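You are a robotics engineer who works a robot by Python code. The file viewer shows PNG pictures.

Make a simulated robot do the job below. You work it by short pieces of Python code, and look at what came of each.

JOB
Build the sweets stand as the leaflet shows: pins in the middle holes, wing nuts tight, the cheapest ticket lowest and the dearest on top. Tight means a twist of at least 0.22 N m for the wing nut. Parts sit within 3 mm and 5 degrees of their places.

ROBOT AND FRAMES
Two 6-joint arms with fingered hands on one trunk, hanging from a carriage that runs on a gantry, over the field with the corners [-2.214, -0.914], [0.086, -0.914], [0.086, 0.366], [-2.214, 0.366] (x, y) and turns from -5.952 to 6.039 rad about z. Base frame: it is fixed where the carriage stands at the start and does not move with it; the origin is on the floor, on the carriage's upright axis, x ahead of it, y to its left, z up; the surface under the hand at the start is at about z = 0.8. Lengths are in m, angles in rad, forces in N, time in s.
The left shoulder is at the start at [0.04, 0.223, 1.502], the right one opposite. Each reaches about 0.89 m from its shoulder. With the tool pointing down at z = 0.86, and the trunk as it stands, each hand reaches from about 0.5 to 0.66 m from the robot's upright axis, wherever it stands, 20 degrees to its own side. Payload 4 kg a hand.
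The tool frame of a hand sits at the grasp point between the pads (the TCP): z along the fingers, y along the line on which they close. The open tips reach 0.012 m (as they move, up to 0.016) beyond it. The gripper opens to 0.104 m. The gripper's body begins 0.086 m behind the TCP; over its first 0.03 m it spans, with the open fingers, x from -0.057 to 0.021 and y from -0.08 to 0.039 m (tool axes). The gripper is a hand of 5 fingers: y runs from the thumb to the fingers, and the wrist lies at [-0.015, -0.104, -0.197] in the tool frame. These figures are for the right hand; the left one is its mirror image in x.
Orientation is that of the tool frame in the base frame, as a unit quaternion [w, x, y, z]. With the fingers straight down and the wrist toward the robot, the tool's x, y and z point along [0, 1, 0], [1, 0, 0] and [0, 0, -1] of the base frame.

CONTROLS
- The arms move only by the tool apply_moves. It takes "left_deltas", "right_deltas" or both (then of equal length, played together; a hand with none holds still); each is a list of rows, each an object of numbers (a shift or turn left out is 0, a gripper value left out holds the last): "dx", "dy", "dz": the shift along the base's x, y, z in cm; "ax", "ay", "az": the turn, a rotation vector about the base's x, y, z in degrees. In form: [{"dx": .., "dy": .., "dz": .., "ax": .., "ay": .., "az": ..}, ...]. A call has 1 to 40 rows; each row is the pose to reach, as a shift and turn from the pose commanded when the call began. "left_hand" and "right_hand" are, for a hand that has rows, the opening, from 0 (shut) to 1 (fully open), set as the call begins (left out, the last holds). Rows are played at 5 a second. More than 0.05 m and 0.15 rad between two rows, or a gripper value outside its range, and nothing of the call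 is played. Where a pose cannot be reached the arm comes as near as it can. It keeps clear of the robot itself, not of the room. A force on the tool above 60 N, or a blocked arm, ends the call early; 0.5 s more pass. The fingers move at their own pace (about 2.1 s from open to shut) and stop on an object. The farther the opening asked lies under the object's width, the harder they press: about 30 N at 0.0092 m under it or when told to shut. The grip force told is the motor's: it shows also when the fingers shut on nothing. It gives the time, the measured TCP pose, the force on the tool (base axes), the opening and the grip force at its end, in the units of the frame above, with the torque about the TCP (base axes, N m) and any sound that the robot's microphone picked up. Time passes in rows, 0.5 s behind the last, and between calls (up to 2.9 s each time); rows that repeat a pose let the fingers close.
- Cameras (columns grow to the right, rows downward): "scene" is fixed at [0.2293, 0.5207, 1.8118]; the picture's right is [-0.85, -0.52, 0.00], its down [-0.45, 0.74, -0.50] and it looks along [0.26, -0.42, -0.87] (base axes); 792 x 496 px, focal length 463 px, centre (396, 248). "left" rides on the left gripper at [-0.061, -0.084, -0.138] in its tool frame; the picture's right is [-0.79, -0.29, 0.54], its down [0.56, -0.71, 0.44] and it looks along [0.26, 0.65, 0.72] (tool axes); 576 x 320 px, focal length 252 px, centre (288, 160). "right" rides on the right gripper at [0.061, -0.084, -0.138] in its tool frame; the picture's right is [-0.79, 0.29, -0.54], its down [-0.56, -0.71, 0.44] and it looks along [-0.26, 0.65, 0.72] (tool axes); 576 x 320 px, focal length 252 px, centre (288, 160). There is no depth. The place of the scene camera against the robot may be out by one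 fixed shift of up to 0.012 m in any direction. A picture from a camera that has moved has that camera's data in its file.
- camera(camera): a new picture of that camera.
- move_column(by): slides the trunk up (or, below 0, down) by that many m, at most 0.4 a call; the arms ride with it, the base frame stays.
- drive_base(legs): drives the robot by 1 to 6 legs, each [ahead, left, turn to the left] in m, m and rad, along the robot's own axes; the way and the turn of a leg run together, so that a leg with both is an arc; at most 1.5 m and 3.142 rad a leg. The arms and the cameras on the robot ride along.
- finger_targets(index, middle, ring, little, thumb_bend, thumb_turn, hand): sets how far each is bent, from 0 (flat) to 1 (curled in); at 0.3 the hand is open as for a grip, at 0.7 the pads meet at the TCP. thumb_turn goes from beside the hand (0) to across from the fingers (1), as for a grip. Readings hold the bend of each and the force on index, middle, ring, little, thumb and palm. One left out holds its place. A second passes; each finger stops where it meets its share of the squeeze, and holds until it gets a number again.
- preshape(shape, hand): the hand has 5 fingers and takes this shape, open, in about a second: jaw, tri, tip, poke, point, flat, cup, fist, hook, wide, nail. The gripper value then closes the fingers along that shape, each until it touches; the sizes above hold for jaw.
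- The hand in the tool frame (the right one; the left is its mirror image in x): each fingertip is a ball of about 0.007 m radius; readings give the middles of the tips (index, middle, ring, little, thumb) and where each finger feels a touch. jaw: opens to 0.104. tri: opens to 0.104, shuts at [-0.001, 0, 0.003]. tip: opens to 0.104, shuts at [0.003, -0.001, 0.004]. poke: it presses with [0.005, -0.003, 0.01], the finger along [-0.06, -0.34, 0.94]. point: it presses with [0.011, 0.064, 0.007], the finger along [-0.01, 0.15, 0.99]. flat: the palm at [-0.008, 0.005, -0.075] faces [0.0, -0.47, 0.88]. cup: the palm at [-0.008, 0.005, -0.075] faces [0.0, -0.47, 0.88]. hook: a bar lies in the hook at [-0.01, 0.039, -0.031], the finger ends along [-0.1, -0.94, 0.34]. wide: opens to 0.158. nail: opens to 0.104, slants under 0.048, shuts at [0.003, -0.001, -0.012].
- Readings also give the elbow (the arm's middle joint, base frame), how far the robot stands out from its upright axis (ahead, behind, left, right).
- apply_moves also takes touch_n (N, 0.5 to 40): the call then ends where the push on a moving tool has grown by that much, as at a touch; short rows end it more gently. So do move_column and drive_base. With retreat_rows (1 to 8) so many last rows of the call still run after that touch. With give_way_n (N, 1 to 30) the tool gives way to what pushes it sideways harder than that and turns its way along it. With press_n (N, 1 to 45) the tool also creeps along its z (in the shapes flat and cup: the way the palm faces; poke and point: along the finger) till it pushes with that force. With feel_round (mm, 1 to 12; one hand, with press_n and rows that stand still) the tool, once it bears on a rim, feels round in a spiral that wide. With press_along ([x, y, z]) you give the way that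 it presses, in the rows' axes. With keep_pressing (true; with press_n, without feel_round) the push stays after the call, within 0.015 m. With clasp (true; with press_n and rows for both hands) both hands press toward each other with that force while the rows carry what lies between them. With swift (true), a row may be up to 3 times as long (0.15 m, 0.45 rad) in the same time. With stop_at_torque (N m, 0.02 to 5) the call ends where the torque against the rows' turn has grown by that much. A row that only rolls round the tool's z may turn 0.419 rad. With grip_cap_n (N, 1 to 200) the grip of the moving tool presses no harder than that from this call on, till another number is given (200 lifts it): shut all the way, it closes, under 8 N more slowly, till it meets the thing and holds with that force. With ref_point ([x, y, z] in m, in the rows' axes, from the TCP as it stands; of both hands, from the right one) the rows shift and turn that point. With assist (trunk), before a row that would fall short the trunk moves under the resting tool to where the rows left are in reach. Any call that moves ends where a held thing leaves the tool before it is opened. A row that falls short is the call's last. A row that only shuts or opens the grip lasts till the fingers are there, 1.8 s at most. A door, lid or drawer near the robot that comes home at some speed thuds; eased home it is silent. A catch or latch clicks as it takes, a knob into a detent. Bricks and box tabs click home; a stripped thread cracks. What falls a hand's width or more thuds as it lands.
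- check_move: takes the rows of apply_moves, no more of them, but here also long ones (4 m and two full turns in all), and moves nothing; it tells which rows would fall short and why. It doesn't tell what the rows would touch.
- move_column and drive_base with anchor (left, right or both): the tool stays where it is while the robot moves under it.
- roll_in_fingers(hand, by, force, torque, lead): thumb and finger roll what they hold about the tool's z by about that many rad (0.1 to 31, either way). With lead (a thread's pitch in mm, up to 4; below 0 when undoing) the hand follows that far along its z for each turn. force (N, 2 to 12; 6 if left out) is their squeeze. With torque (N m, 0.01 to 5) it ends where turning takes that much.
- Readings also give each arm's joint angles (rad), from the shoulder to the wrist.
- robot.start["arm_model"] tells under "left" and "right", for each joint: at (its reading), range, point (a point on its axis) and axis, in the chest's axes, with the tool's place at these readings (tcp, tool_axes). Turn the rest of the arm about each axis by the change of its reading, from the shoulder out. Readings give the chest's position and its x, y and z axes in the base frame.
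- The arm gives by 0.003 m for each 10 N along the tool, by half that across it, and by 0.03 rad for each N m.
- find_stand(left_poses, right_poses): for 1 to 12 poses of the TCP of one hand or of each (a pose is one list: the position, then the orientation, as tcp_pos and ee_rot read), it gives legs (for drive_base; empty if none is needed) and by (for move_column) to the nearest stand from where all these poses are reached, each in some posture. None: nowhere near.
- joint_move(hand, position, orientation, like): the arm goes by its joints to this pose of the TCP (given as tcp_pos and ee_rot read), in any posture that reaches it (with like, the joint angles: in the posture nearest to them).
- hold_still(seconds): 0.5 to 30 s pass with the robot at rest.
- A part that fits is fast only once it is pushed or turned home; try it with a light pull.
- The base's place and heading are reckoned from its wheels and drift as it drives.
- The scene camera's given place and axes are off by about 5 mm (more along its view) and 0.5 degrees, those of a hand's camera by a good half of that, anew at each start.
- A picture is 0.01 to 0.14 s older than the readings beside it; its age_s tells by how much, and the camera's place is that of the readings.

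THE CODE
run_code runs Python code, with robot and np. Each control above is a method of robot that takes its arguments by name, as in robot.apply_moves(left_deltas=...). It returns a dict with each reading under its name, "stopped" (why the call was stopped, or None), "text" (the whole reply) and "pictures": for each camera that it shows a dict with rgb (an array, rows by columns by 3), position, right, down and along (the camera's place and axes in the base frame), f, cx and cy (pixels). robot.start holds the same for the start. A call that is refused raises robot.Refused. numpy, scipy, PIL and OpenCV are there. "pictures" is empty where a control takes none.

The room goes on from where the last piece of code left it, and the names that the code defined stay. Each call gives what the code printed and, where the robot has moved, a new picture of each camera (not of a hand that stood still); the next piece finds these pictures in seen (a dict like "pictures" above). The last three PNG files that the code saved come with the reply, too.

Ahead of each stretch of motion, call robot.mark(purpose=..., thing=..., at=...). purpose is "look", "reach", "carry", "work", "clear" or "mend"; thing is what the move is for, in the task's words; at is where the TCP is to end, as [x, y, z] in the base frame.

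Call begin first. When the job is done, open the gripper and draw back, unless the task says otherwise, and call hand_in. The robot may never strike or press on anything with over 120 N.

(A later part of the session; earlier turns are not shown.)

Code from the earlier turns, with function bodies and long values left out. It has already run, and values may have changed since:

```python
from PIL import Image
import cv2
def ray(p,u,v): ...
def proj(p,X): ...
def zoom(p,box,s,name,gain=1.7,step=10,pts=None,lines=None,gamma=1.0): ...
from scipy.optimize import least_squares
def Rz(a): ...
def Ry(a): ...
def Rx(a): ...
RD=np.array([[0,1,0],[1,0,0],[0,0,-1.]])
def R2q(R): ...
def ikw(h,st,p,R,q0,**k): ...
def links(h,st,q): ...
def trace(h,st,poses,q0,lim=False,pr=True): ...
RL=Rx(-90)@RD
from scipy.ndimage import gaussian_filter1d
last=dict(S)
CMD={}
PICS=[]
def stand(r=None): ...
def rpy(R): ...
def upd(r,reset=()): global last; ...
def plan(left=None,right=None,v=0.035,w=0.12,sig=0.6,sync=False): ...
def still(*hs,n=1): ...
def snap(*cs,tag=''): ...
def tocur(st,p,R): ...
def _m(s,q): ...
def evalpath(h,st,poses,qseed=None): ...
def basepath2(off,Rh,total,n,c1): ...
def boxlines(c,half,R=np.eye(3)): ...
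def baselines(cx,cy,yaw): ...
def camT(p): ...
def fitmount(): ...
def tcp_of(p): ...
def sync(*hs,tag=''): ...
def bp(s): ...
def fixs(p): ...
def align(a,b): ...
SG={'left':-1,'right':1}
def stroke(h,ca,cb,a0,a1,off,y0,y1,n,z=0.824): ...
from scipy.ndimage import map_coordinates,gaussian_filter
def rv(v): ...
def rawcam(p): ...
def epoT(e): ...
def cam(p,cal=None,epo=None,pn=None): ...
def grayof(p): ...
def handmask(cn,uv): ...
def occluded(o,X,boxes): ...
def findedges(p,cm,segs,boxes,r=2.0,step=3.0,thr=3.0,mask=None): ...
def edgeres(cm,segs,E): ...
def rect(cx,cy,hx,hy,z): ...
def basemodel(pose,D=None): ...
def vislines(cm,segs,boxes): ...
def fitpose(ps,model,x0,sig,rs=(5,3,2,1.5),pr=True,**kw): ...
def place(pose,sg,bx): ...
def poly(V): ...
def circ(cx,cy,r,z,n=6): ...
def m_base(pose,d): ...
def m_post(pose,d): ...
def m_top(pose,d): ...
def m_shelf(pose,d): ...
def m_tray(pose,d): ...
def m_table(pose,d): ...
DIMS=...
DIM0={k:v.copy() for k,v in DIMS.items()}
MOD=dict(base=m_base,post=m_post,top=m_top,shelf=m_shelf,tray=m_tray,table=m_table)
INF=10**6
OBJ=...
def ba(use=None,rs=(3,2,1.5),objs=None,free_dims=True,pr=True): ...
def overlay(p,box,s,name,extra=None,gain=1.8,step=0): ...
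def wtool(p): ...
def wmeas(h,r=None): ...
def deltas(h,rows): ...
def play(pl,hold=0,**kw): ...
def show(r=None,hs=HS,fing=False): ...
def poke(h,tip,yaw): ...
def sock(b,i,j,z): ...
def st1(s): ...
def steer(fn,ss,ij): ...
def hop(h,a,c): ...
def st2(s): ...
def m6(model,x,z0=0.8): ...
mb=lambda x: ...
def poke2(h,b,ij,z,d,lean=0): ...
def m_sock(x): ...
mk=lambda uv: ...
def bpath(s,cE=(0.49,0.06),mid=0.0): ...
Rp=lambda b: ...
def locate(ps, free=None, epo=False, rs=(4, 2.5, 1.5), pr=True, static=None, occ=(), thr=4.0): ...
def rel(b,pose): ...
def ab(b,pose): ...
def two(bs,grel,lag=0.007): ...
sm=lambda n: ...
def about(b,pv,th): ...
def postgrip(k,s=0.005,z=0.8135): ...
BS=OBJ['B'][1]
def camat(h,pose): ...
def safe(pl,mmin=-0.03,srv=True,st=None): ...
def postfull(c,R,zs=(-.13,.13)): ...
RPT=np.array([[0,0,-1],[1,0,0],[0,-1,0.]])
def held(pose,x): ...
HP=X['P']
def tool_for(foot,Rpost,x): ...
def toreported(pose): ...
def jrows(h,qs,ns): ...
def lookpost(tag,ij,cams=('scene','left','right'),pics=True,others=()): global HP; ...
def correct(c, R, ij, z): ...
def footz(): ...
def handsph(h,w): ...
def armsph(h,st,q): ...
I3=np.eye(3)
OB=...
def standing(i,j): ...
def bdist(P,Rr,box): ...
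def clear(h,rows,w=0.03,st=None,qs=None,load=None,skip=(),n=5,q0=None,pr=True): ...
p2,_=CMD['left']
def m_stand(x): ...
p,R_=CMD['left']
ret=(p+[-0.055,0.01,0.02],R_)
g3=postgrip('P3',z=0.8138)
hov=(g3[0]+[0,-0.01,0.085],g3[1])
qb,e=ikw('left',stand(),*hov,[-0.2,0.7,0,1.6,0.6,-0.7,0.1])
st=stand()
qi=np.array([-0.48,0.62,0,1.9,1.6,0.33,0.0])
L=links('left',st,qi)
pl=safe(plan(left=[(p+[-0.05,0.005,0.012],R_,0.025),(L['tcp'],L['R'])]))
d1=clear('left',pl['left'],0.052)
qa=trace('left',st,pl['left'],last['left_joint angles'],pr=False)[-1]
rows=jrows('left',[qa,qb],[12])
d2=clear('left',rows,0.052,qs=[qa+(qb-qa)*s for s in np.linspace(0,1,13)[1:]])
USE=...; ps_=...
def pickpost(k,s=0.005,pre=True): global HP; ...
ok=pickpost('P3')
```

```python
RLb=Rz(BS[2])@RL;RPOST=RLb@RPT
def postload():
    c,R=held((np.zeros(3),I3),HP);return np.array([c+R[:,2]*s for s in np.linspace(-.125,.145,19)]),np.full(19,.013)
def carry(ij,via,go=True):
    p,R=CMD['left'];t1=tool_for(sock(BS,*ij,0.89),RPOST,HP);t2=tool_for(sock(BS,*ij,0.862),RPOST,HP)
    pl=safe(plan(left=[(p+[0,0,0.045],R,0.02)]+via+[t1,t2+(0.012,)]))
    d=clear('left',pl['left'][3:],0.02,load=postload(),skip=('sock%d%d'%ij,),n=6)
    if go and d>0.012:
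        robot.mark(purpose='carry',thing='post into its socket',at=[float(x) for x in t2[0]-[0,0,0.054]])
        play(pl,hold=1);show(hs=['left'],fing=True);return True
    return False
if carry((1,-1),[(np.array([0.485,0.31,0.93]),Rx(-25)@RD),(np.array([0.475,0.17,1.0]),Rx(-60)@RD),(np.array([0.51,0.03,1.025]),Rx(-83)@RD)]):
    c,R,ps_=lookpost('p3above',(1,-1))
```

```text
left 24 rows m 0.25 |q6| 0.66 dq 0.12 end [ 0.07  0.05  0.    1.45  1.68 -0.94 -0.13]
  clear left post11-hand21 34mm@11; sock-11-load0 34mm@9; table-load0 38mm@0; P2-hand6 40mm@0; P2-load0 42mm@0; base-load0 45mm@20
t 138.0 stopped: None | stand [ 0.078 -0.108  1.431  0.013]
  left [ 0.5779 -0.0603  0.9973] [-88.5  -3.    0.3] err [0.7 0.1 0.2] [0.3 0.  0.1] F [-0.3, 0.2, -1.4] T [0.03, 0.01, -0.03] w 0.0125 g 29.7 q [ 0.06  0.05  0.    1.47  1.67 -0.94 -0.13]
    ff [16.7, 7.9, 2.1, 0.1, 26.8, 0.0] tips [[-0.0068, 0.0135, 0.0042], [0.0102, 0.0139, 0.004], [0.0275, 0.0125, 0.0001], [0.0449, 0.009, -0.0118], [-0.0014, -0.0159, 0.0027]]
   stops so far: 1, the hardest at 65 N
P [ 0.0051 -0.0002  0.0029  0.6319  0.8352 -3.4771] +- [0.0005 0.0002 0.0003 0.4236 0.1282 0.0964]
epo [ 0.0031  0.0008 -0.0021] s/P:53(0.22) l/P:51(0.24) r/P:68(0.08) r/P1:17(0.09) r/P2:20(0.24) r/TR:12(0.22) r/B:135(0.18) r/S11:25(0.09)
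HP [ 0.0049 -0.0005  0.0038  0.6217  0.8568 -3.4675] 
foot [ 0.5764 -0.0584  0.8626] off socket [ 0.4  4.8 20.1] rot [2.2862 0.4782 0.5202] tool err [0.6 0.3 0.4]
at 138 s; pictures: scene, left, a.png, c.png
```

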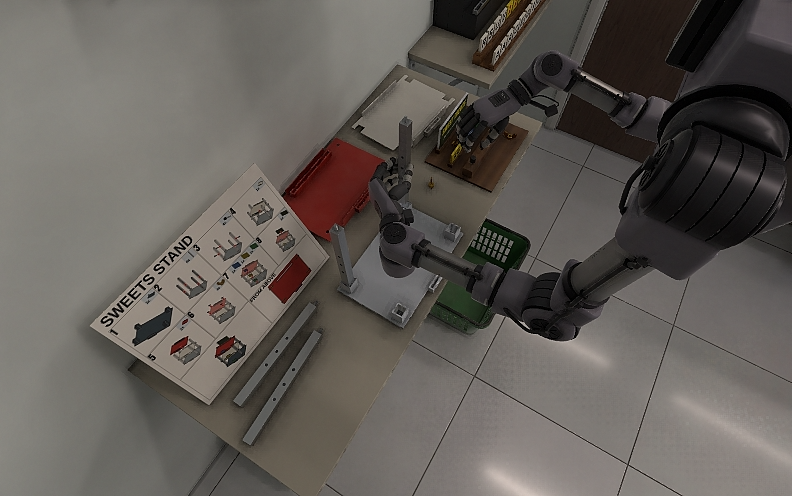

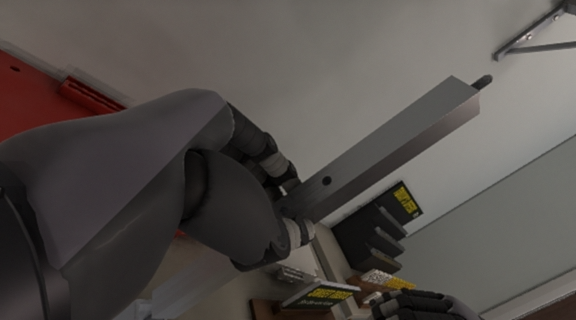

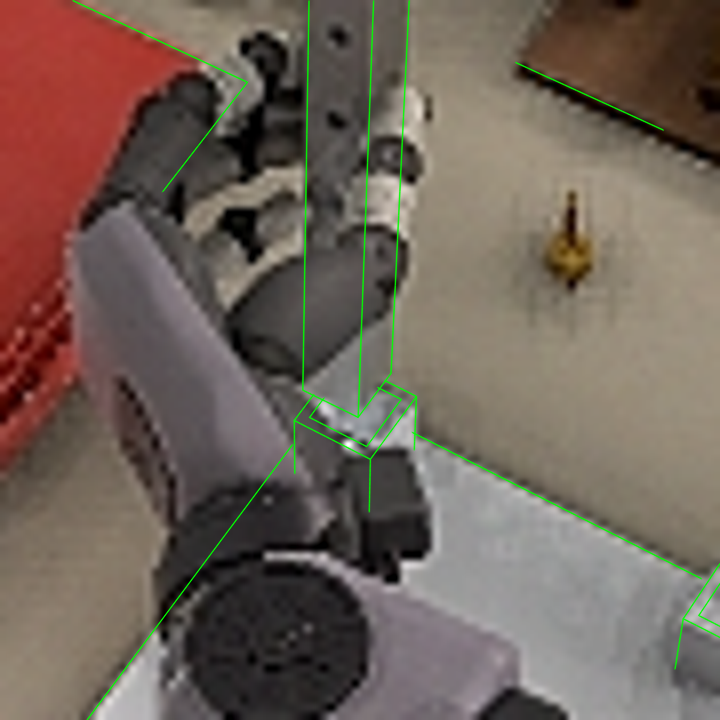

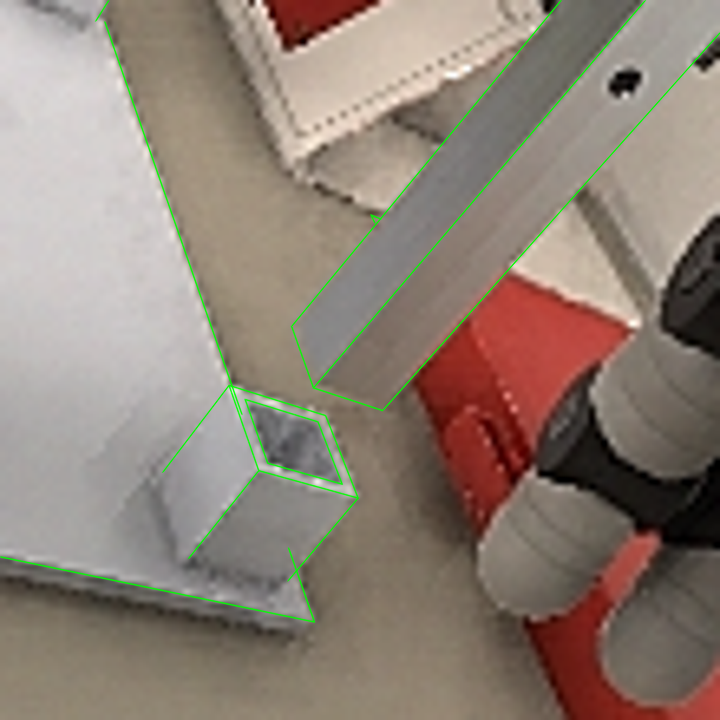

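```python
def insertpost(c,R,ij):
    play(plan(left=[correct(c,R,ij,0.849)],v=0.006,w=0.02,sig=0.4),hold=1)
    c,R,_=lookpost('rim',ij,pics=False)
    t1=correct(c,R,ij,0.846);t2=correct(c,R,ij,0.803)
    r=play(plan(left=[t1,t2],v=0.003,sig=0),touch_n=5);show(hs=['left'],fing=True);print('foot',footz())
    return footz()[2]<0.8115
ok=insertpost(c,R,(1,-1));print(ok)
c,R,ps_=lookpost('p3in',(1,-1),pics=not ok)
```

```text
P [ 0.0052 -0.0003  0.0024  0.8624  0.7426 -3.2568] +- [0.0005 0.0002 0.0003 0.4146 0.1326 0.1024]
epo [ 0.0031  0.0008 -0.0021] s/P:52(0.24) l/P:50(0.25) r/P:63(0.10) r/P1:15(0.11) r/P2:22(0.24) r/TR:12(0.27) r/B:137(0.19) r/S11:23(0.21)
HP [ 0.0053 -0.0008  0.0034  0.8482  0.7676 -3.2507] 
foot [ 0.5772 -0.0623  0.8477] off socket [1.2 0.9 5.2] rot [-0.0985 -0.3118 -0.1912] tool err [ 1.3  1.1 -0.5]
t 143.0 stopped: stopped in row 16 (left hand): the force on the tool changed by as much as was asked; the commanded pose now lies on the row's line, as far along as the tool got | stand [ 0.078 -0.107  1.431  0.013]
  left [ 0.5761 -0.0609  0.9423] [-91.1  -3.2   0.1] err [0. 0. 0.] [0. 0. 0.] F [-0.5, 0.4, 1.0] T [0.0, 0.0, 0.02] w 0.0125 g 29.4 q [ 0.16  0.06  0.    1.1   1.89 -1.01 -0.42]
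    ff [16.0, 8.8, 2.7, 0.6, 27.7, 0.0] tips [[-0.0068, 0.0135, 0.0042], [0.0102, 0.0139, 0.004], [0.0275, 0.0125, 0.0001], [0.0449, 0.009, -0.0118], [0.0001, -0.0144, 0.0013]]
   stops so far: 1, the hardest at 65 N | stopped in row 16 (left hand): the force on the tool changed by as much as was asked; the commanded pose now lies on the row's line, as far along as the tool got
foot [ 0.5754 -0.0651  0.807 ]
True
P [ 0.0046  0.0003  0.0035  0.8404  1.7333 -3.2558] +- [0.0003 0.0002 0.0003 0.4033 0.1367 0.1031]
epo [ 0.0031  0.0008 -0.0021] s/P:44(0.18) l/P:52(0.17) l/TR:5(0.08) r/P:66(0.10) r/P1:10(0.49) r/P2:4(0.40) r/TR:10(0.27) r/B:141(0.19) r/S11:24(0.09)
HP [ 0.0047 -0.0001  0.0045  0.8311  1.7326 -3.2375] 
foot [ 0.5761 -0.063   0.8082] off socket [  0.2   0.2 -34.3] rot [ 0.7036  0.1464 -0.0879] tool err [0.3 0.8 0.5]
at 143 s; pictures: scene, left
```

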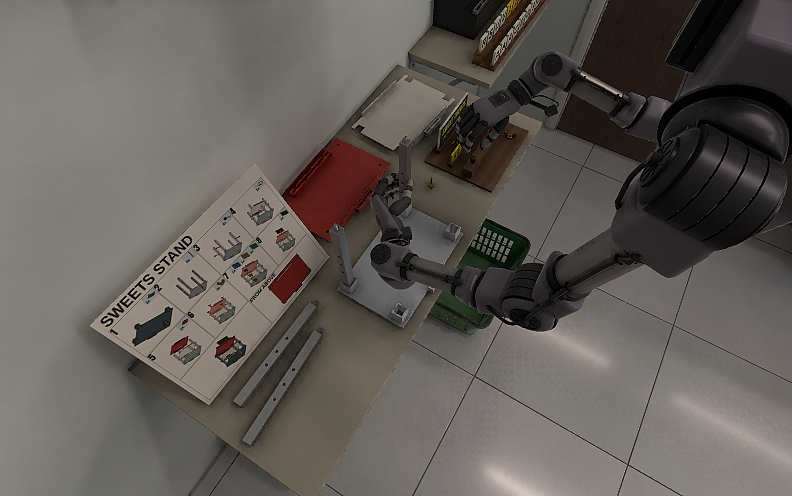

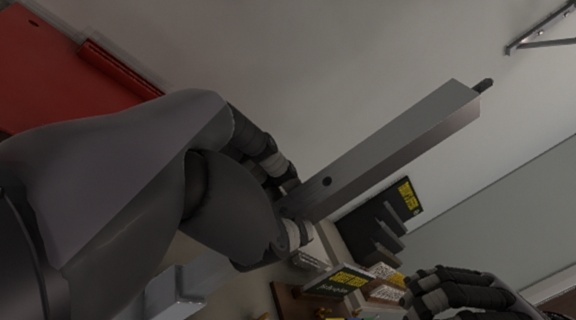

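```python
def leave(ij,k,via):
    global ps_
    robot.mark(purpose='clear',thing='post',at=[float(x) for x in CMD['left'][0]+[0,0.05,0]])
    play(still('left'),left_hand=0.45);standing(*ij)
    q=snap('left',tag='free');CMD['left']=wtool(q)
    OBJ['S%d%d'%ij]=['stand',np.r_[sock(BS,*ij,0)[:2],BS[2]],q['i']+1,INF]
    p,R=CMD['left'];g=postgrip(k,z=0.8142);hov=(g[0]+[0,-0.005,0.07],g[1])
    pl=safe(plan(left=[(p+R[:,2]*-0.045,R,0.025)]+via+[hov]));d=clear('left',pl['left'],0.047,n=4)
    assert d>0.008
    robot.mark(purpose='reach',thing='next post',at=[float(x) for x in g[0]])
    play(pl);show(hs=['left']);ps_=snap('scene','left','right',tag='hover');USE.extend([q['i'] for q in ps_]);locate(ps_,pr=False)
    e=wtool(ps_[1])[0]-CMD['left'][0];print('err',e*1000);CMD['left']=(CMD['left'][0]+0.6*e,CMD['left'][1])
leave((1,-1),'P2',[(np.array([0.485,0.10,0.945]),Rx(-65)@RD),(np.array([0.48,0.27,0.92]),Rx(-25)@RD)])
ok=pickpost('P2');print(ok)
```

```text
left 20 rows m 0.27 |q6| 0.78 dq 0.17 end [ 0.13  0.61  0.    1.25  0.74 -0.8  -0.22]
  clear left post1-1-hand0 12mm@0; post11-hand23 22mm@5; post11-arm21 33mm@1; sock-11-hand39 33mm@2
t 149.1 stopped: None | stand [ 0.078 -0.108  1.431  0.013]
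  left [0.5646 0.4397 0.8818] [0.2 0.2 2. ] err [-1.2  0.2 -2.4] [ 0.2  0.2 -0.2] F [-0.3, -0.2, -0.3] T [0.04, 0.02, 0.0] w 0.0454 g 0.1 q [ 0.11  0.62  0.    1.27  0.74 -0.8  -0.21]
   stops so far: 1, the hardest at 65 N
err [-1.3146  0.4911 -0.7056]
P2 [0.5656 0.4495 2.1926] [0.5668 0.4493 2.6459]
  left 5 rows m 0.73 |q6| 0.71 dq 0.08 end [ 0.22  0.55  0.    1.03  0.79 -0.71 -0.39]
  clear left table-hand0 2mm@5; P1-hand1 12mm@5; leaflet-hand1 68mm@5
t 152.2 stopped: None | stand [ 0.078 -0.108  1.431  0.013]
  left [0.5668 0.4465 0.8141] [0.2 0.1 2. ] err [ 1.   2.  -0.1] [ 0.2  0.1 -0.2] F [0.3, 0.2, -0.2] T [0.01, -0.01, 0.02] w 0.0355 g 0.0 q [ 0.26  0.53  0.    0.9   0.84 -0.65 -0.5 ]
    ff [0.0, 0.0, 0.1, 0.0, 0.0, 0.0] tips [[-0.0081, 0.0248, 0.0042], [0.0094, 0.0253, 0.0045], [0.0284, 0.0235, 0.0005], [0.0485, 0.0252, -0.0114], [-0.0003, -0.0249, 0.0026]]
   stops so far: 1, the hardest at 65 N
t 154.4 stopped: None | stand [ 0.078 -0.108  1.431  0.013]
  left [0.5667 0.4465 0.8143] [0.2 0.1 2.1] err [0.9 2.  0.1] [ 0.2  0.1 -0. ] F [0.0, -0.7, 0.1] T [-0.02, -0.02, -0.06] w 0.0127 g 29.9 q [ 0.26  0.53  0.    0.9   0.84 -0.65 -0.5 ]
    ff [15.3, 7.9, 4.6, 0.0, 28.0, 0.0] tips [[-0.0071, 0.0131, 0.0037], [0.0102, 0.0138, 0.0039], [0.0269, 0.0134, 0.0016], [0.0445, 0.01, -0.0123], [-0.0001, -0.0153, 0.0016]]
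   stops so far: 1, the hardest at 65 N
True
at 154 s; pictures: scene, left
```

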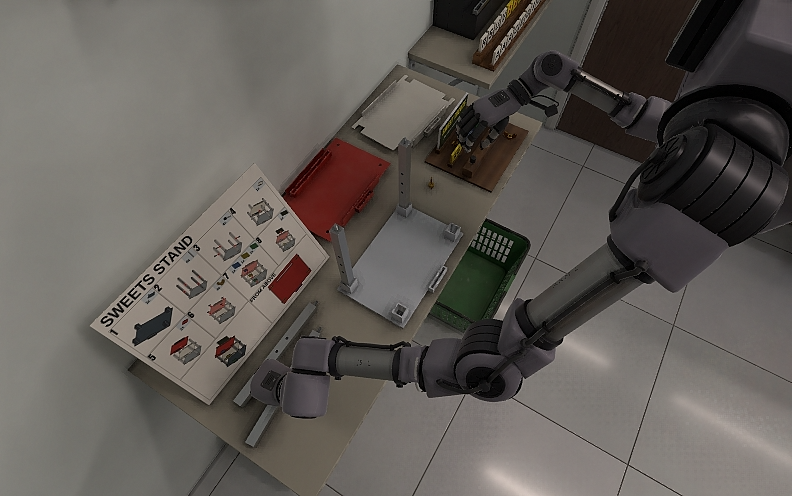

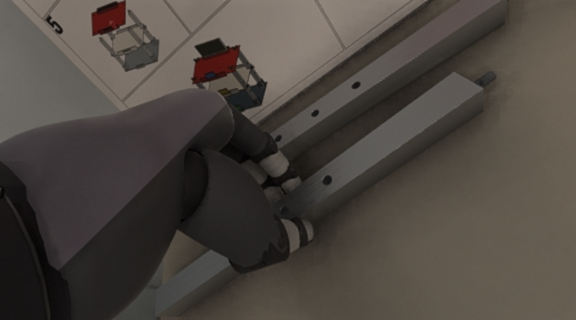

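```python
HP=np.array([0.005,-0.0007,0.0033,0.8,0.6,-3.3])
if carry((-1,-1),[(np.array([0.49,0.33,0.93]),Rx(-25)@RD),(np.array([0.46,0.17,1.0]),Rx(-60)@RD),(np.array([0.44,0.02,1.025]),Rx(-83)@RD)]):
    c,R,ps_=lookpost('p2above',(-1,-1))
```

```text
left 24 rows m 0.29 |q6| 0.65 dq 0.15 end [-0.32  0.09  0.    1.8   1.79 -0.93 -0.2 ]
  clear left sock-11-load0 31mm@10; table-load0 41mm@0; P1-load18 41mm@0; P1-hand0 43mm@0; post11-load18 45mm@3; base-load0 45mm@20
t 159.5 stopped: None | stand [ 0.078 -0.108  1.431  0.013]
  left [ 0.4385 -0.0567  0.9968] [-90.5  -3.3   0.3] err [ 2.1  1.4 -0.2] [0.1 0.  0.2] F [0.7, 0.0, -1.6] T [0.04, -0.02, 0.0] w 0.0126 g 29.6 q [-0.33  0.09  0.    1.8   1.79 -0.92 -0.2 ]
    ff [15.2, 7.9, 4.8, 0.3, 28.0, 0.1] tips [[-0.0071, 0.0131, 0.0037], [0.0102, 0.0131, 0.0044], [0.0274, 0.0117, 0.0], [0.0445, 0.01, -0.0123], [-0.0001, -0.0153, 0.0016]]
   stops so far: 1, the hardest at 65 N
P [ 0.0039  0.0003  0.0035  1.5948  2.1708 -4.287 ] +- [0.0004 0.0001 0.0004 0.4145 0.1723 0.0995]
epo [ 0.0031  0.0008 -0.0021] s/P:49(0.24) l/P:49(0.22) l/T:7(0.44) l/S1-1:28(0.16) r/P:46(0.19) r/P1:9(0.43) r/TR:10(0.24) r/B:140(0.21) r/S11:25(0.13) r/S1-1:66(0.09)
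HP [ 0.0042 -0.0007  0.0034  1.4829  2.1326 -4.3721] 
foot [ 0.4363 -0.0569  0.8633] off socket [ 0.3  4.5 20.8] rot [ 1.7102  1.0389 -0.5631] tool err [2.7 0.7 0.4]
at 160 s; pictures: scene, left, a.png, c.png
```

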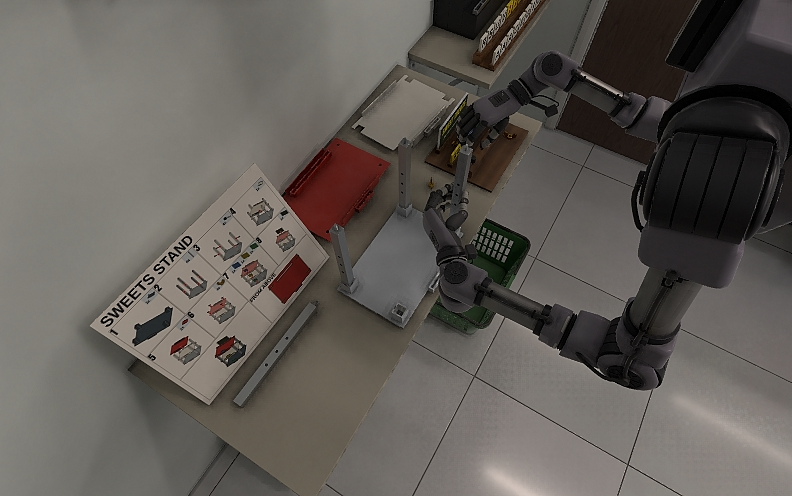

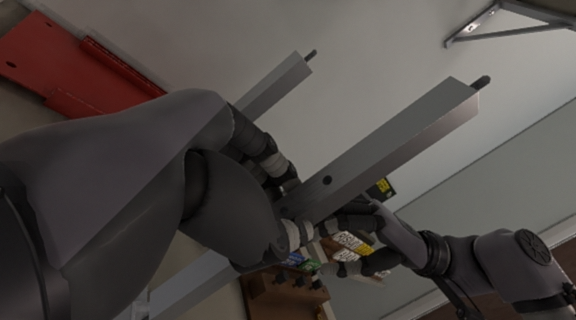

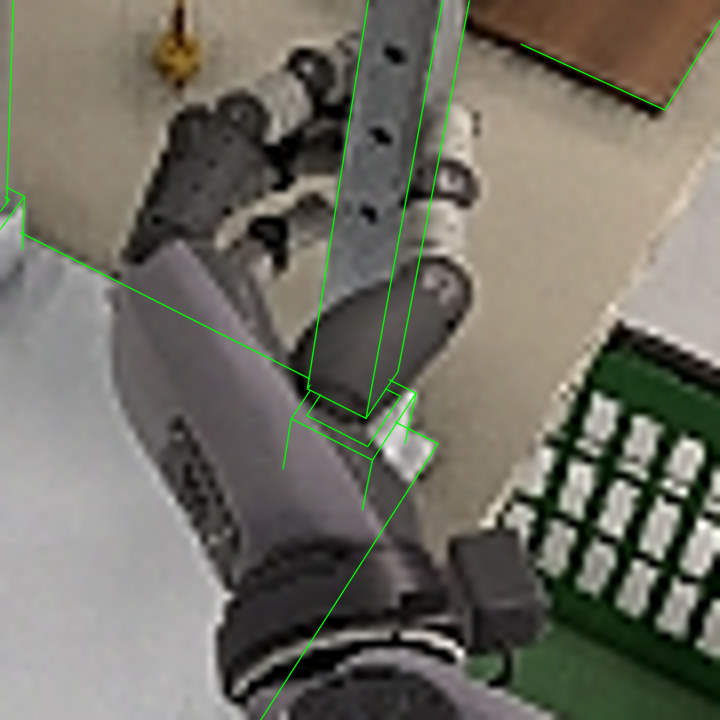

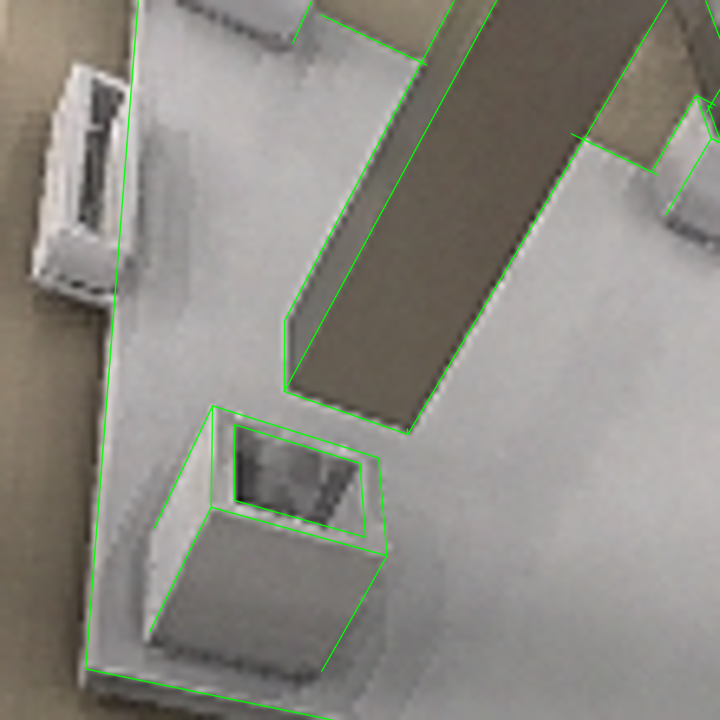

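```python
ok=insertpost(c,R,(-1,-1));print(ok)
c,R,ps_=lookpost('p2in',(-1,-1),pics=not ok)
if ok and abs((c-R[:,2]*.13)[2]-0.808)<0.0015:
    leave((-1,-1),'P1',[(np.array([0.46,0.12,0.945]),Rx(-65)@RD),(np.array([0.50,0.28,0.92]),Rx(-25)@RD)])
    ok=pickpost('P1');print(ok)
```

```text
P [ 0.0042  0.0003  0.0032  1.6418  1.9144 -3.4551] +- [0.0003 0.0001 0.0004 0.3808 0.1629 0.0898]
epo [ 0.0031  0.0008 -0.0021] s/P:54(0.20) l/P:50(0.17) l/T:9(0.50) l/S1-1:29(0.18) r/P:50(0.14) r/P1:7(0.24) r/TR:14(0.27) r/B:135(0.19) r/S11:29(0.13) r/S1-1:67(0.09)
HP [ 0.0044 -0.0006  0.0037  1.5802  1.8886 -3.5191] 
foot [ 0.4369 -0.0606  0.8498] off socket [0.9 0.8 7.3] rot [-0.0103 -0.7791 -0.2237] tool err [1.7 1.9 1.4]
t 164.6 stopped: stopped in row 16 (left hand): the force on the tool changed by as much as was asked; the commanded pose now lies on the row's line, as far along as the tool got | stand [ 0.079 -0.108  1.431  0.013]
  left [ 0.4358 -0.0598  0.9418] [-92.3  -3.8   0.9] err [0. 0. 0.] [0. 0. 0.] F [0.9, -0.4, -1.1] T [0.03, 0.03, 0.01] w 0.0127 g 29.8 q [-0.25  0.09  0.    1.52  1.97 -0.99 -0.45]
    ff [16.1, 8.1, 3.5, 0.0, 27.8, 0.0] tips [[-0.0071, 0.0131, 0.0037], [0.0102, 0.0131, 0.0044], [0.0274, 0.0132, -0.0013], [0.0448, 0.0097, -0.0132], [-0.0001, -0.0153, 0.0016]]
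   stops so far: 1, the hardest at 65 N | stopped in row 16 (left hand): the force on the tool changed by as much as was asked; the commanded pose now lies on the row's line, as far along as the tool got
foot [ 0.4361 -0.0645  0.8075]
True
P [ 0.0044 -0.0003  0.0031  1.7144  1.9863 -3.6253] +- [0.0003 0.0001 0.0003 0.3972 0.2044 0.0925]
epo [ 0.0031  0.0008 -0.0021] s/P:48(0.23) l/P:46(0.20) l/T:15(0.11) l/TR:3(0.04) l/S1-1:40(0.11) r/P:39(0.14) r/P1:8(0.51) r/TR:11(0.23) r/B:97(0.22) r/S11:40(0.09) r/S1-1:66(0.09)
HP [ 0.0046 -0.0007  0.004   1.7185  1.9162 -3.663 ] 
foot [ 0.4357 -0.063   0.8078] off socket [ -0.2  -1.6 -34.7] rot [-0.2087 -0.1588 -0.2461] tool err [0.  1.4 0.5]
  left 19 rows m 0.30 |q6| 0.77 dq 0.15 end [ 0.32  0.47  0.    1.12  0.63 -0.86 -0.31]
  clear left post-1-1-hand0 11mm@0; post11-hand3 41mm@9; sock-1-1-hand18 47mm@0; leaflet-hand0 49mm@18
t 170.6 stopped: None | stand [ 0.078 -0.108  1.431  0.013]
  left [0.6252 0.3929 0.8844] [ 0.2 -0.3 -1.1] err [1.4 1.5 0.2] [ 0.2 -0.3  0. ] F [-0.1, 0.3, -0.1] T [0.04, 0.0, 0.0] w 0.0464 g 0.0 q [ 0.3   0.48  0.    1.15  0.63 -0.85 -0.29]
   stops so far: 1, the hardest at 65 N
err [-0.4941  0.9634  0.59  ]
P1 [ 0.6239  0.4014 -1.1391] [ 0.6245  0.4014 -0.9234]
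  left 5 rows m 0.58 |q6| 0.73 dq 0.09 end [ 0.4   0.43  0.    0.88  0.69 -0.73 -0.46]
  clear left table-hand0 2mm@5; leaflet-hand0 13mm@5; post11-arm21 116mm@0
t 173.6 stopped: None | stand [ 0.078 -0.108  1.431  0.013]
  left [0.6237 0.3976 0.8125] [ 0.1 -0.4 -1.1] err [-0.   1.2 -1.7] [ 0.1 -0.4  0. ] F [0.0, 0.3, 0.5] T [-0.02, 0.03, -0.01] w 0.0344 g 0.0 q [ 0.46  0.41  0.    0.71  0.76 -0.64 -0.59]
    ff [0.0, 0.0, 0.1, 0.0, 0.3, 0.0] tips [[-0.0084, 0.0241, 0.0042], [0.0093, 0.0243, 0.0037], [0.0282, 0.0245, 0.0005], [0.0478, 0.0246, -0.0116], [-0.0004, -0.0252, 0.003]]
   stops so far: 1, the hardest at 65 N
t 175.8 stopped: None | stand [ 0.078 -0.108  1.431  0.013]
  left [0.6236 0.3975 0.8125] [ 0.2 -0.4 -1.1] err [-0.1  1.1 -1.7] [ 0.2 -0.4  0. ] F [0.4, -0.4, 1.2] T [0.09, 0.01, -0.02] w 0.0112 g 29.8 q [ 0.45  0.41  0.    0.71  0.75 -0.64 -0.58]
    ff [16.5, 7.9, 4.0, 1.9, 29.2, 0.0] tips [[-0.0065, 0.013, 0.0031], [0.0099, 0.0126, 0.0039], [0.0268, 0.012, -0.0003], [0.0453, 0.0087, -0.0119], [0.0006, -0.0159, 0.0036]]
   stops so far: 1, the hardest at 65 N
True
at 176 s; pictures: scene, left
```

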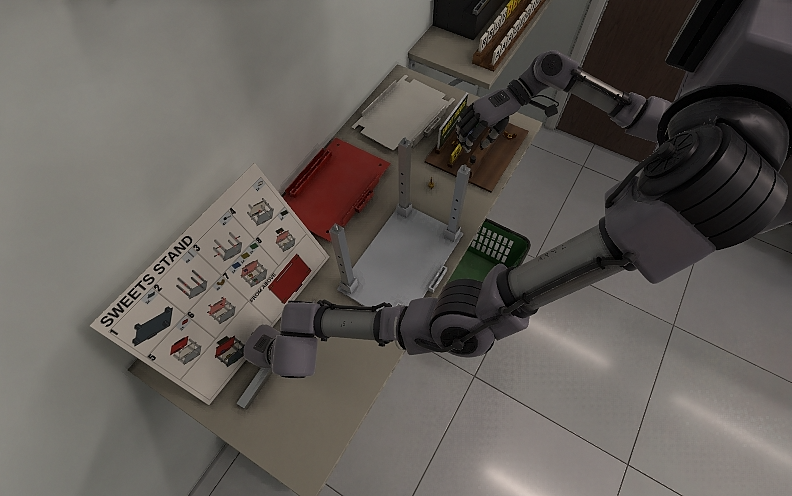

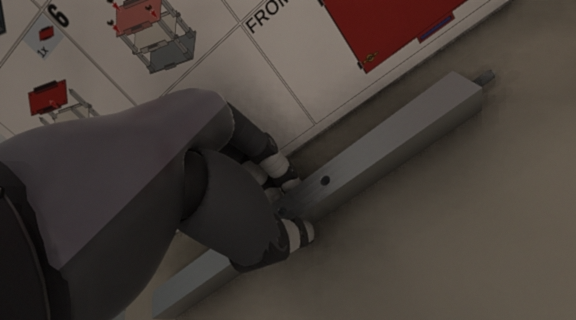

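```python
HP=np.array([0.0045,-0.0007,0.0033,1.0,1.2,-3.4])
if carry((-1,1),[(np.array([0.53,0.36,0.92]),Rx(-25)@RD),(np.array([0.465,0.27,0.995]),Rx(-62)@RD)]):
    c,R,ps_=lookpost('p1above',(-1,1))
```

```text
left 21 rows m 0.26 |q6| 0.65 dq 0.19 end [-0.21  0.7   0.    1.32  2.56 -1.17 -0.49]
  clear left post11-load18 27mm@3; table-load0 42mm@0; base-load0 45mm@17; sock11-load18 48mm@0; table-hand6 49mm@0; leaflet-hand6 54mm@0
t 180.5 stopped: None | stand [ 0.078 -0.108  1.431  0.013]
  left [0.4414 0.1914 0.9953] [-91.1  -3.2   0.8] err [ 1.7 -0.6 -1.2] [0.2 0.2 0.5] F [0.1, 0.0, -3.0] T [-0.02, 0.0, -0.01] w 0.0113 g 30.5 q [-0.23  0.7   0.    1.34  2.57 -1.15 -0.5 ]
    ff [16.5, 8.4, 3.6, 0.1, 28.6, 0.0] tips [[-0.0065, 0.013, 0.0031], [0.0099, 0.0126, 0.0039], [0.0268, 0.012, -0.0003], [0.0449, 0.0091, -0.0135], [0.0002, -0.0162, 0.002]]
   stops so far: 1, the hardest at 65 N
P [ 0.0046 -0.0011  0.0019  1.1337 -0.1671 -2.995 ] +- [0.0004 0.0003 0.0005 0.5313 0.2285 0.1308]
epo [ 0.0031  0.0008 -0.0021] s/P:46(0.30) l/P:44(0.12) l/SH:8(0.23) l/S11:24(0.10) l/S-1-1:47(0.14) r/P:10(0.11) r/TR:11(0.20) r/B:132(0.18) r/S11:44(0.08) r/S1-1:68(0.10) r/S-1-1:44(0.08)
HP [ 0.0049 -0.0005  0.003   1.0043 -0.2296 -2.9497] 
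foot [0.4407 0.1858 0.8606] off socket [ 1.4 -2.7 18.1] rot [-1.221  -0.2128  0.339 ] tool err [ 0.7 -0.3 -1. ]
at 181 s; pictures: scene, left, a.png, c.png
```

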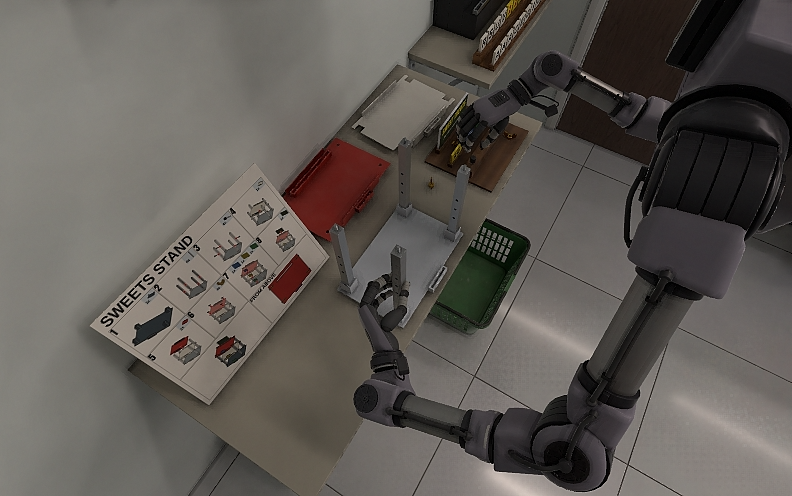

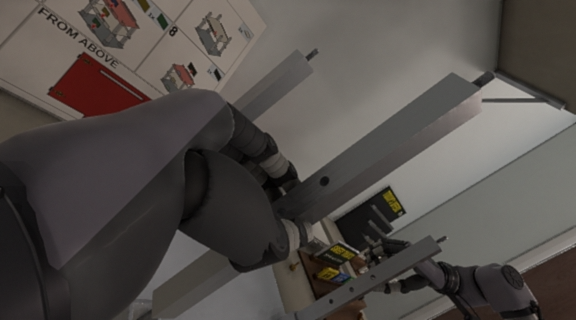

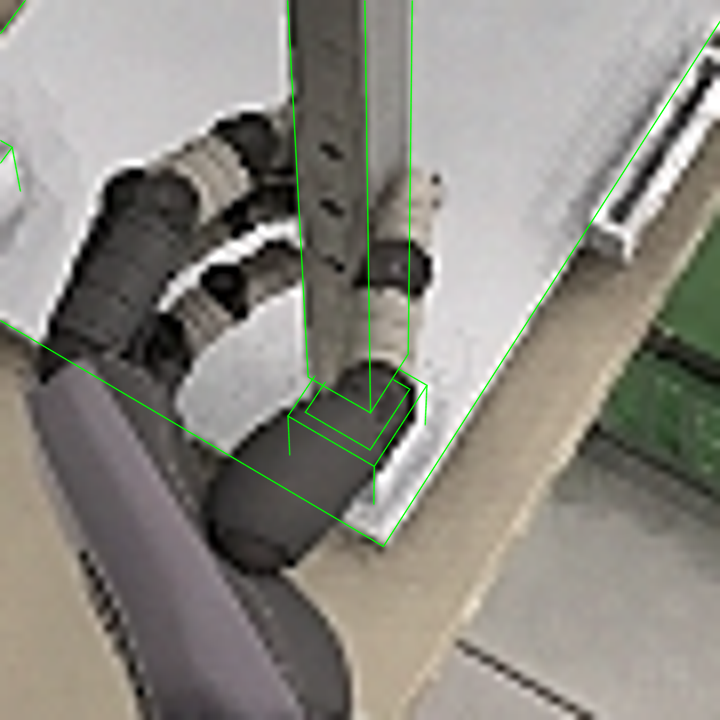

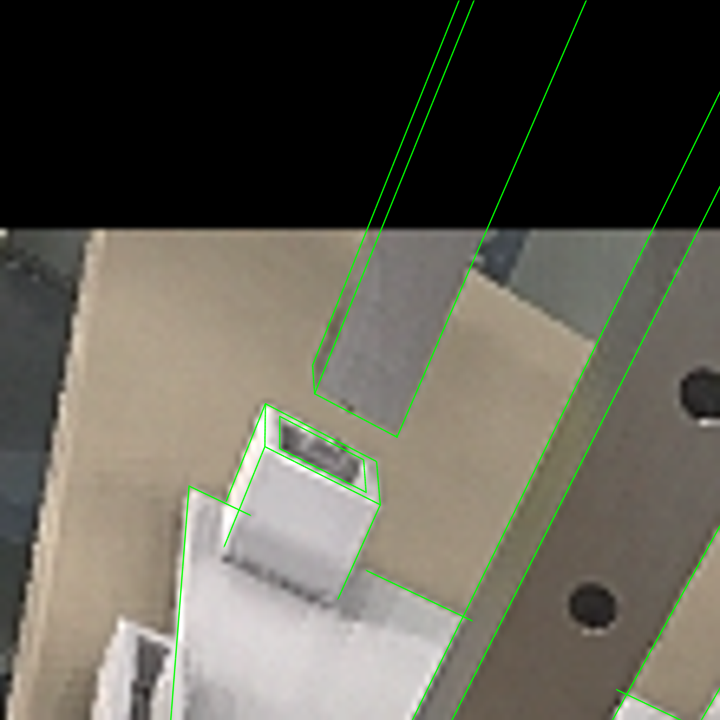

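```python
ok=insertpost(c,R,(-1,1));print(ok)
c,R,ps_=lookpost('p1in',(-1,1),pics=not ok)
```

```text
P [ 0.004  -0.0005  0.0023  1.1247 -0.3541 -3.2198] +- [0.0003 0.0002 0.0004 0.4466 0.2119 0.1138]
epo [ 0.0031  0.0008 -0.0021] s/P:44(0.23) l/P:48(0.15) l/SH:8(0.10) l/TR:4(0.12) l/S11:25(0.09) l/S-1-1:54(0.14) r/P:13(0.10) r/TR:11(0.24) r/B:130(0.18) r/S11:42(0.07) r/S1-1:69(0.11) r/S-1-1:43(0.10)
HP [ 0.0051 -0.0006  0.003   1.0688 -0.3836 -3.2679] 
foot [0.4385 0.1885 0.8489] off socket [-0.8 -0.   6.4] rot [-0.233   0.1712 -0.2511] tool err [ 0.5  0.2 -0.9]
t 185.8 stopped: stopped in row 16 (left hand): the force on the tool changed by as much as was asked; the commanded pose now lies on the row's line, as far along as the tool got | stand [ 0.078 -0.108  1.431  0.013]
  left [0.4381 0.1921 0.9423] [-90.   -3.3   0.2] err [0. 0. 0.] [0. 0. 0.] F [0.5, -0.9, -0.2] T [-0.01, -0.08, 0.06] w 0.0113 g 30.3 q [-0.11  0.6   0.    1.08  2.45 -1.3  -0.58]
    ff [16.2, 8.7, 3.9, 0.1, 28.0, 0.0] tips [[-0.0065, 0.013, 0.0031], [0.0099, 0.0126, 0.0039], [0.0268, 0.012, -0.0003], [0.0449, 0.0091, -0.0135], [0.0004, -0.0164, 0.0028]]
   stops so far: 1, the hardest at 65 N | stopped in row 16 (left hand): the force on the tool changed by as much as was asked; the commanded pose now lies on the row's line, as far along as the tool got
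foot [0.4379 0.1883 0.8072]
True
P [ 0.0047 -0.0005  0.0027  0.7937 -0.9684 -2.7218] +- [0.0003 0.0002 0.0004 0.4603 0.228  0.1214]
epo [ 0.0031  0.0008 -0.0021] s/P:39(0.17) l/P:47(0.14) l/SH:8(0.24) l/TR:11(0.07) l/S11:36(0.06) l/S-1-1:64(0.18) r/P:11(0.04) r/TR:10(0.32) r/B:127(0.18) r/S11:43(0.06) r/S1-1:66(0.13) r/S-1-1:44(0.10)
HP [ 0.0051 -0.0005  0.0033  0.7247 -1.0311 -2.6951] 
foot [0.4392 0.1864 0.808 ] off socket [ -0.   -2.2 -34.5] rot [-0.9365 -0.5588  0.1398] tool err [ 0.  -0.3  0.8]
at 186 s; pictures: scene, left
```

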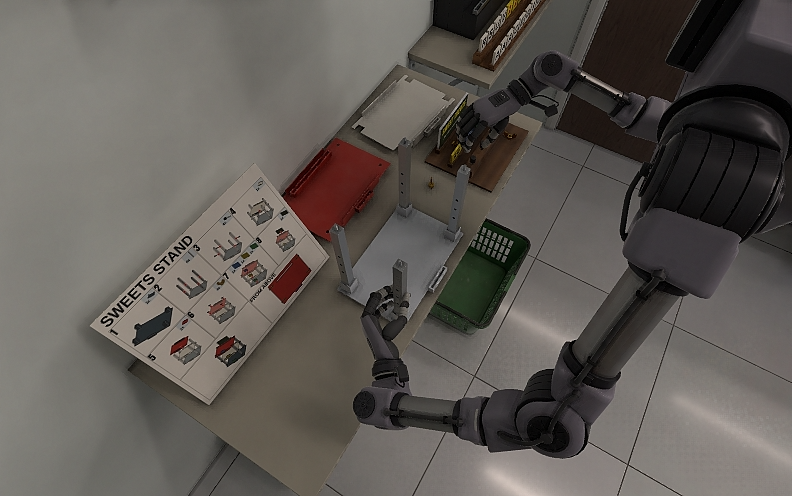

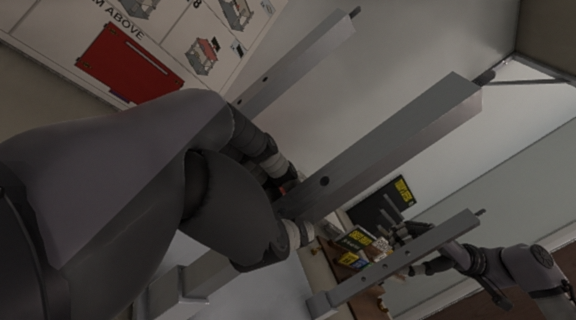

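```python
def cyl(a,b,r,n=24):
    a=np.array(a,float);b=np.array(b,float);d=(b-a)/np.linalg.norm(b-a);u=np.cross(d,[0.3,0.5,0.81]);u/=np.linalg.norm(u);v=np.cross(d,u)
    t=np.arange(n)*2*np.pi/n;C_=r*(np.cos(t)[:,None]*u+np.sin(t)[:,None]*v);return np.vstack([a+C_,b+C_])
def hull2(cm,P):
    uv=proj(cm,P);idx=cv2.convexHull(uv.astype(np.float32),returnPoints=False)[:,0];return uv[idx]
def sdist(Hh,Q):
    A=Hh;B=np.roll(Hh,-1,0);d=B-A;L=np.linalg.norm(d,axis=1);k=L>1e-6;A=A[k];d=d[k]/L[k,None];n=np.c_[d[:,1],-d[:,0]]
    if ((A-Hh.mean(0))*n).sum()<0:n=-n
    S_=((Q[:,None]-A[None])*n[None]).sum(2);j=S_.argmax(1);return S_.max(1),n[j]
def siledges(p,cm,parts,r,thr=3,mask=None,boxes=(),step=1.5):
    g=grayof(p);H_,W_=g.shape[:2];Hs=[hull2(cm,P) for P in parts];out=[]
    for k,Hh in enumerate(Hs):
        C_=np.vstack([Hh,Hh[:1]]);s=np.r_[0,np.cumsum(np.linalg.norm(np.diff(C_,axis=0),axis=1))];t=np.arange(0,s[-1],max(step,s[-1]/60))
        Q=np.c_[np.interp(t,s,C_[:,0]),np.interp(t,s,C_[:,1])];_,N=sdist(Hh,Q);ok=(Q[:,0]>4)&(Q[:,0]<W_-4)&(Q[:,1]>4)&(Q[:,1]<H_-4)
        for j,H2 in enumerate(Hs):
            if j!=k:ok&=sdist(H2,Q)[0]>1.0
        if mask is not None:ok&=~mask(Q)
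        if len(boxes):
            dep=np.linalg.norm(parts[k].mean(0)-cm['position']);ok&=~occluded(cm['position'],np.array([cm['position']+ray(cm,*q)[1]*dep for q in Q]),boxes)
        ss=np.arange(-r-0.5,r+0.51,0.25)
        for q,nr in zip(Q[ok],N[ok]):
            P=q+ss[:,None]*nr;v=np.stack([map_coordinates(g[...,c],[P[:,1]-0.5,P[:,0]-0.5],order=1) for c in range(3)],1)
            gs=gaussian_filter1d(np.linalg.norm(v[4:]-v[:-4],axis=1)/1.732,1.0);i=int(gs.argmax())
            if gs[i]<thr or i==0 or i==len(gs)-1:continue
            dl=0.5*(gs[i-1]-gs[i+1])/(gs[i-1]-2*gs[i]+gs[i+1]-1e-9);out.append(np.r_[k,q+(ss[2:-2][i]+dl*.25)*nr])
    return np.array(out).reshape(-1,3)
def silfit(ps,model,x0,sig,rs=(3,2,1.5),masks=None,pr=True,boxes=(),thr=3,cms=None):
    x=np.array(x0,float);x00=x.copy();sig=np.array(sig,float);cms=cms or [cam(p) for p in ps]
    for r in rs:
        Es=[siledges(p,c,model(x),r,thr,(masks or {}).get(p['i']),boxes) for p,c in zip(ps,cms)]
        def f(y):
            M=model(x+y*sig);o=[]
            for c,E in zip(cms,Es):
                for k,P in enumerate(M):
                    Q=E[E[:,0]==k,1:]
                    if len(Q):o.append(sdist(hull2(c,P),Q)[0]/0.4)
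            q=np.concatenate(o);return np.r_[np.sign(q)*np.sqrt(np.log1p(q*q))*0.7,(x+y*sig-x00)/sig]
        s=least_squares(f,np.zeros(len(x)),max_nfev=25,diff_step=None);x=x+s.x*sig
    if pr:print('sil',x,'+-',np.sqrt(np.diag(np.linalg.inv(s.jac.T@s.jac)))*sig,[len(E) for E in Es],'med %.2f'%(np.median(np.abs(s.fun[:-len(x)]))*.57))
    return x
def tile(ps,X,w=28,name='a.png',parts=None,gain=2.0,size=420,pts=None,cols=3,cms=None,models=None):
    ims=[]
    for j,p in enumerate(ps):
        cm=cms[j] if cms else cam(p);uv=np.round(proj(cm,X));ww=w if np.isscalar(w) else w[j];s=size/(2*ww);b=(uv[0]-ww,uv[1]-ww,uv[0]+ww,uv[1]+ww)
        im=zoom(cm,b,s,None,gain=gain,step=0,pts=pts,lines=None if models is None else vislines(cm,sum([m[0] for m in models],[]),sum([m[1] for m in models],[])))
        for P in parts or []:cv2.polylines(im,[np.round((hull2(cm,P)-b[:2])*s*16-8).astype(np.int32)],True,(0,255,0),1,cv2.LINE_AA,4)
        im=cv2.resize(im,(size,size));cv2.putText(im,'%d %s %d,%d x%.2f'%(p['i'],p['cam'],b[0],b[1],s),(3,14),0,0.45,(255,255,0),1);ims.append(im)
    while len(ims)%cols and len(ims)>cols:ims.append(np.zeros_like(ims[0]))
    Image.fromarray(np.vstack([np.hstack(ims[i:i+cols]) for i in range(0,len(ims),cols)])).save(name)
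pr_=ps_[2];pp=[PICS[i] for i in(1,5,6,9,10)]+[pr_]
headm=lambda x:[cyl([x[0],x[1],x[2]-x[4]],x[:3],x[3])]
PIN={}
for k,y in((1,-0.2735),(2,-0.333),(3,-0.3935)):
    use=[p for p in pp if 5<proj(cam(p),[0.489,y,0.855])[1]<312 and 5<proj(cam(p),[0.489,y,0.855])[0] and not handmask(p['cam'],[proj(cam(p),[0.489,y,0.855])+([25,0] if p['cam']=='right' else [-25,0])*np.array(-1)])[0]]
    PIN[k]=silfit(use,headm,[0.489,y,0.861,0.007,0.014],[.003,.003,.003,.002,.003])
tile(pp,PIN[1][:3]-[0,0,.01],parts=headm(PIN[1]),name='a.png')
p4m=lambda x:[cyl([x[0],x[1],0.801],[x[0],x[1],0.801+x[3]],x[2]),cyl([x[0],x[1],0.801+x[3]],[x[0],x[1],x[5]],x[4])]
PIN[4]=silfit([PICS[1],PICS[5],PICS[0]],p4m,[0.5495,-0.5045,0.007,0.014,0.0025,0.855],[.003,.003,.002,.002,.001,.003])
tile([PICS[1],PICS[5],PICS[0]],[0.549,-0.505,0.83],w=[20,20,14],parts=p4m(PIN[4]),name='b.png')
holes=lambda ij,side,zs=(.903,.938,.973),r=0.003:[cyl(sock(BS,*ij,z)+[0,side*0.01,0],sock(BS,*ij,z)+[0,side*0.01001,0],r) for z in zs]
tile([pr_,pr_,ps_[1]],sock(BS,-1,-1,.92),parts=holes((-1,-1),-1),name='c.png',w=45)
```

```text
sil [ 0.4883 -0.2725  0.8617  0.0077  0.0146] +- [0.0001 0.0001 0.0002 0.0001 0.0004] [33, 28, 30, 31, 43] med 0.20
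sil [ 0.4883 -0.332   0.8622  0.0076  0.0149] +- [0.0001 0.0001 0.0004 0.0001 0.0005] [29, 26, 28, 35] med 0.20
sil [ 0.4883 -0.3922  0.8622  0.0078  0.0146] +- [0.0001 0.0001 0.0004 0.0001 0.0006] [27, 37, 23, 28] med 0.17
sil [ 0.5491 -0.5039  0.0078  0.0152  0.0024  0.8545] +- [0.0003 0.0002 0.0002 0.0012 0.0004 0.0014] [30, 30, 18] med 0.23
at 186 s; pictures: a.png, b.png, c.png
```

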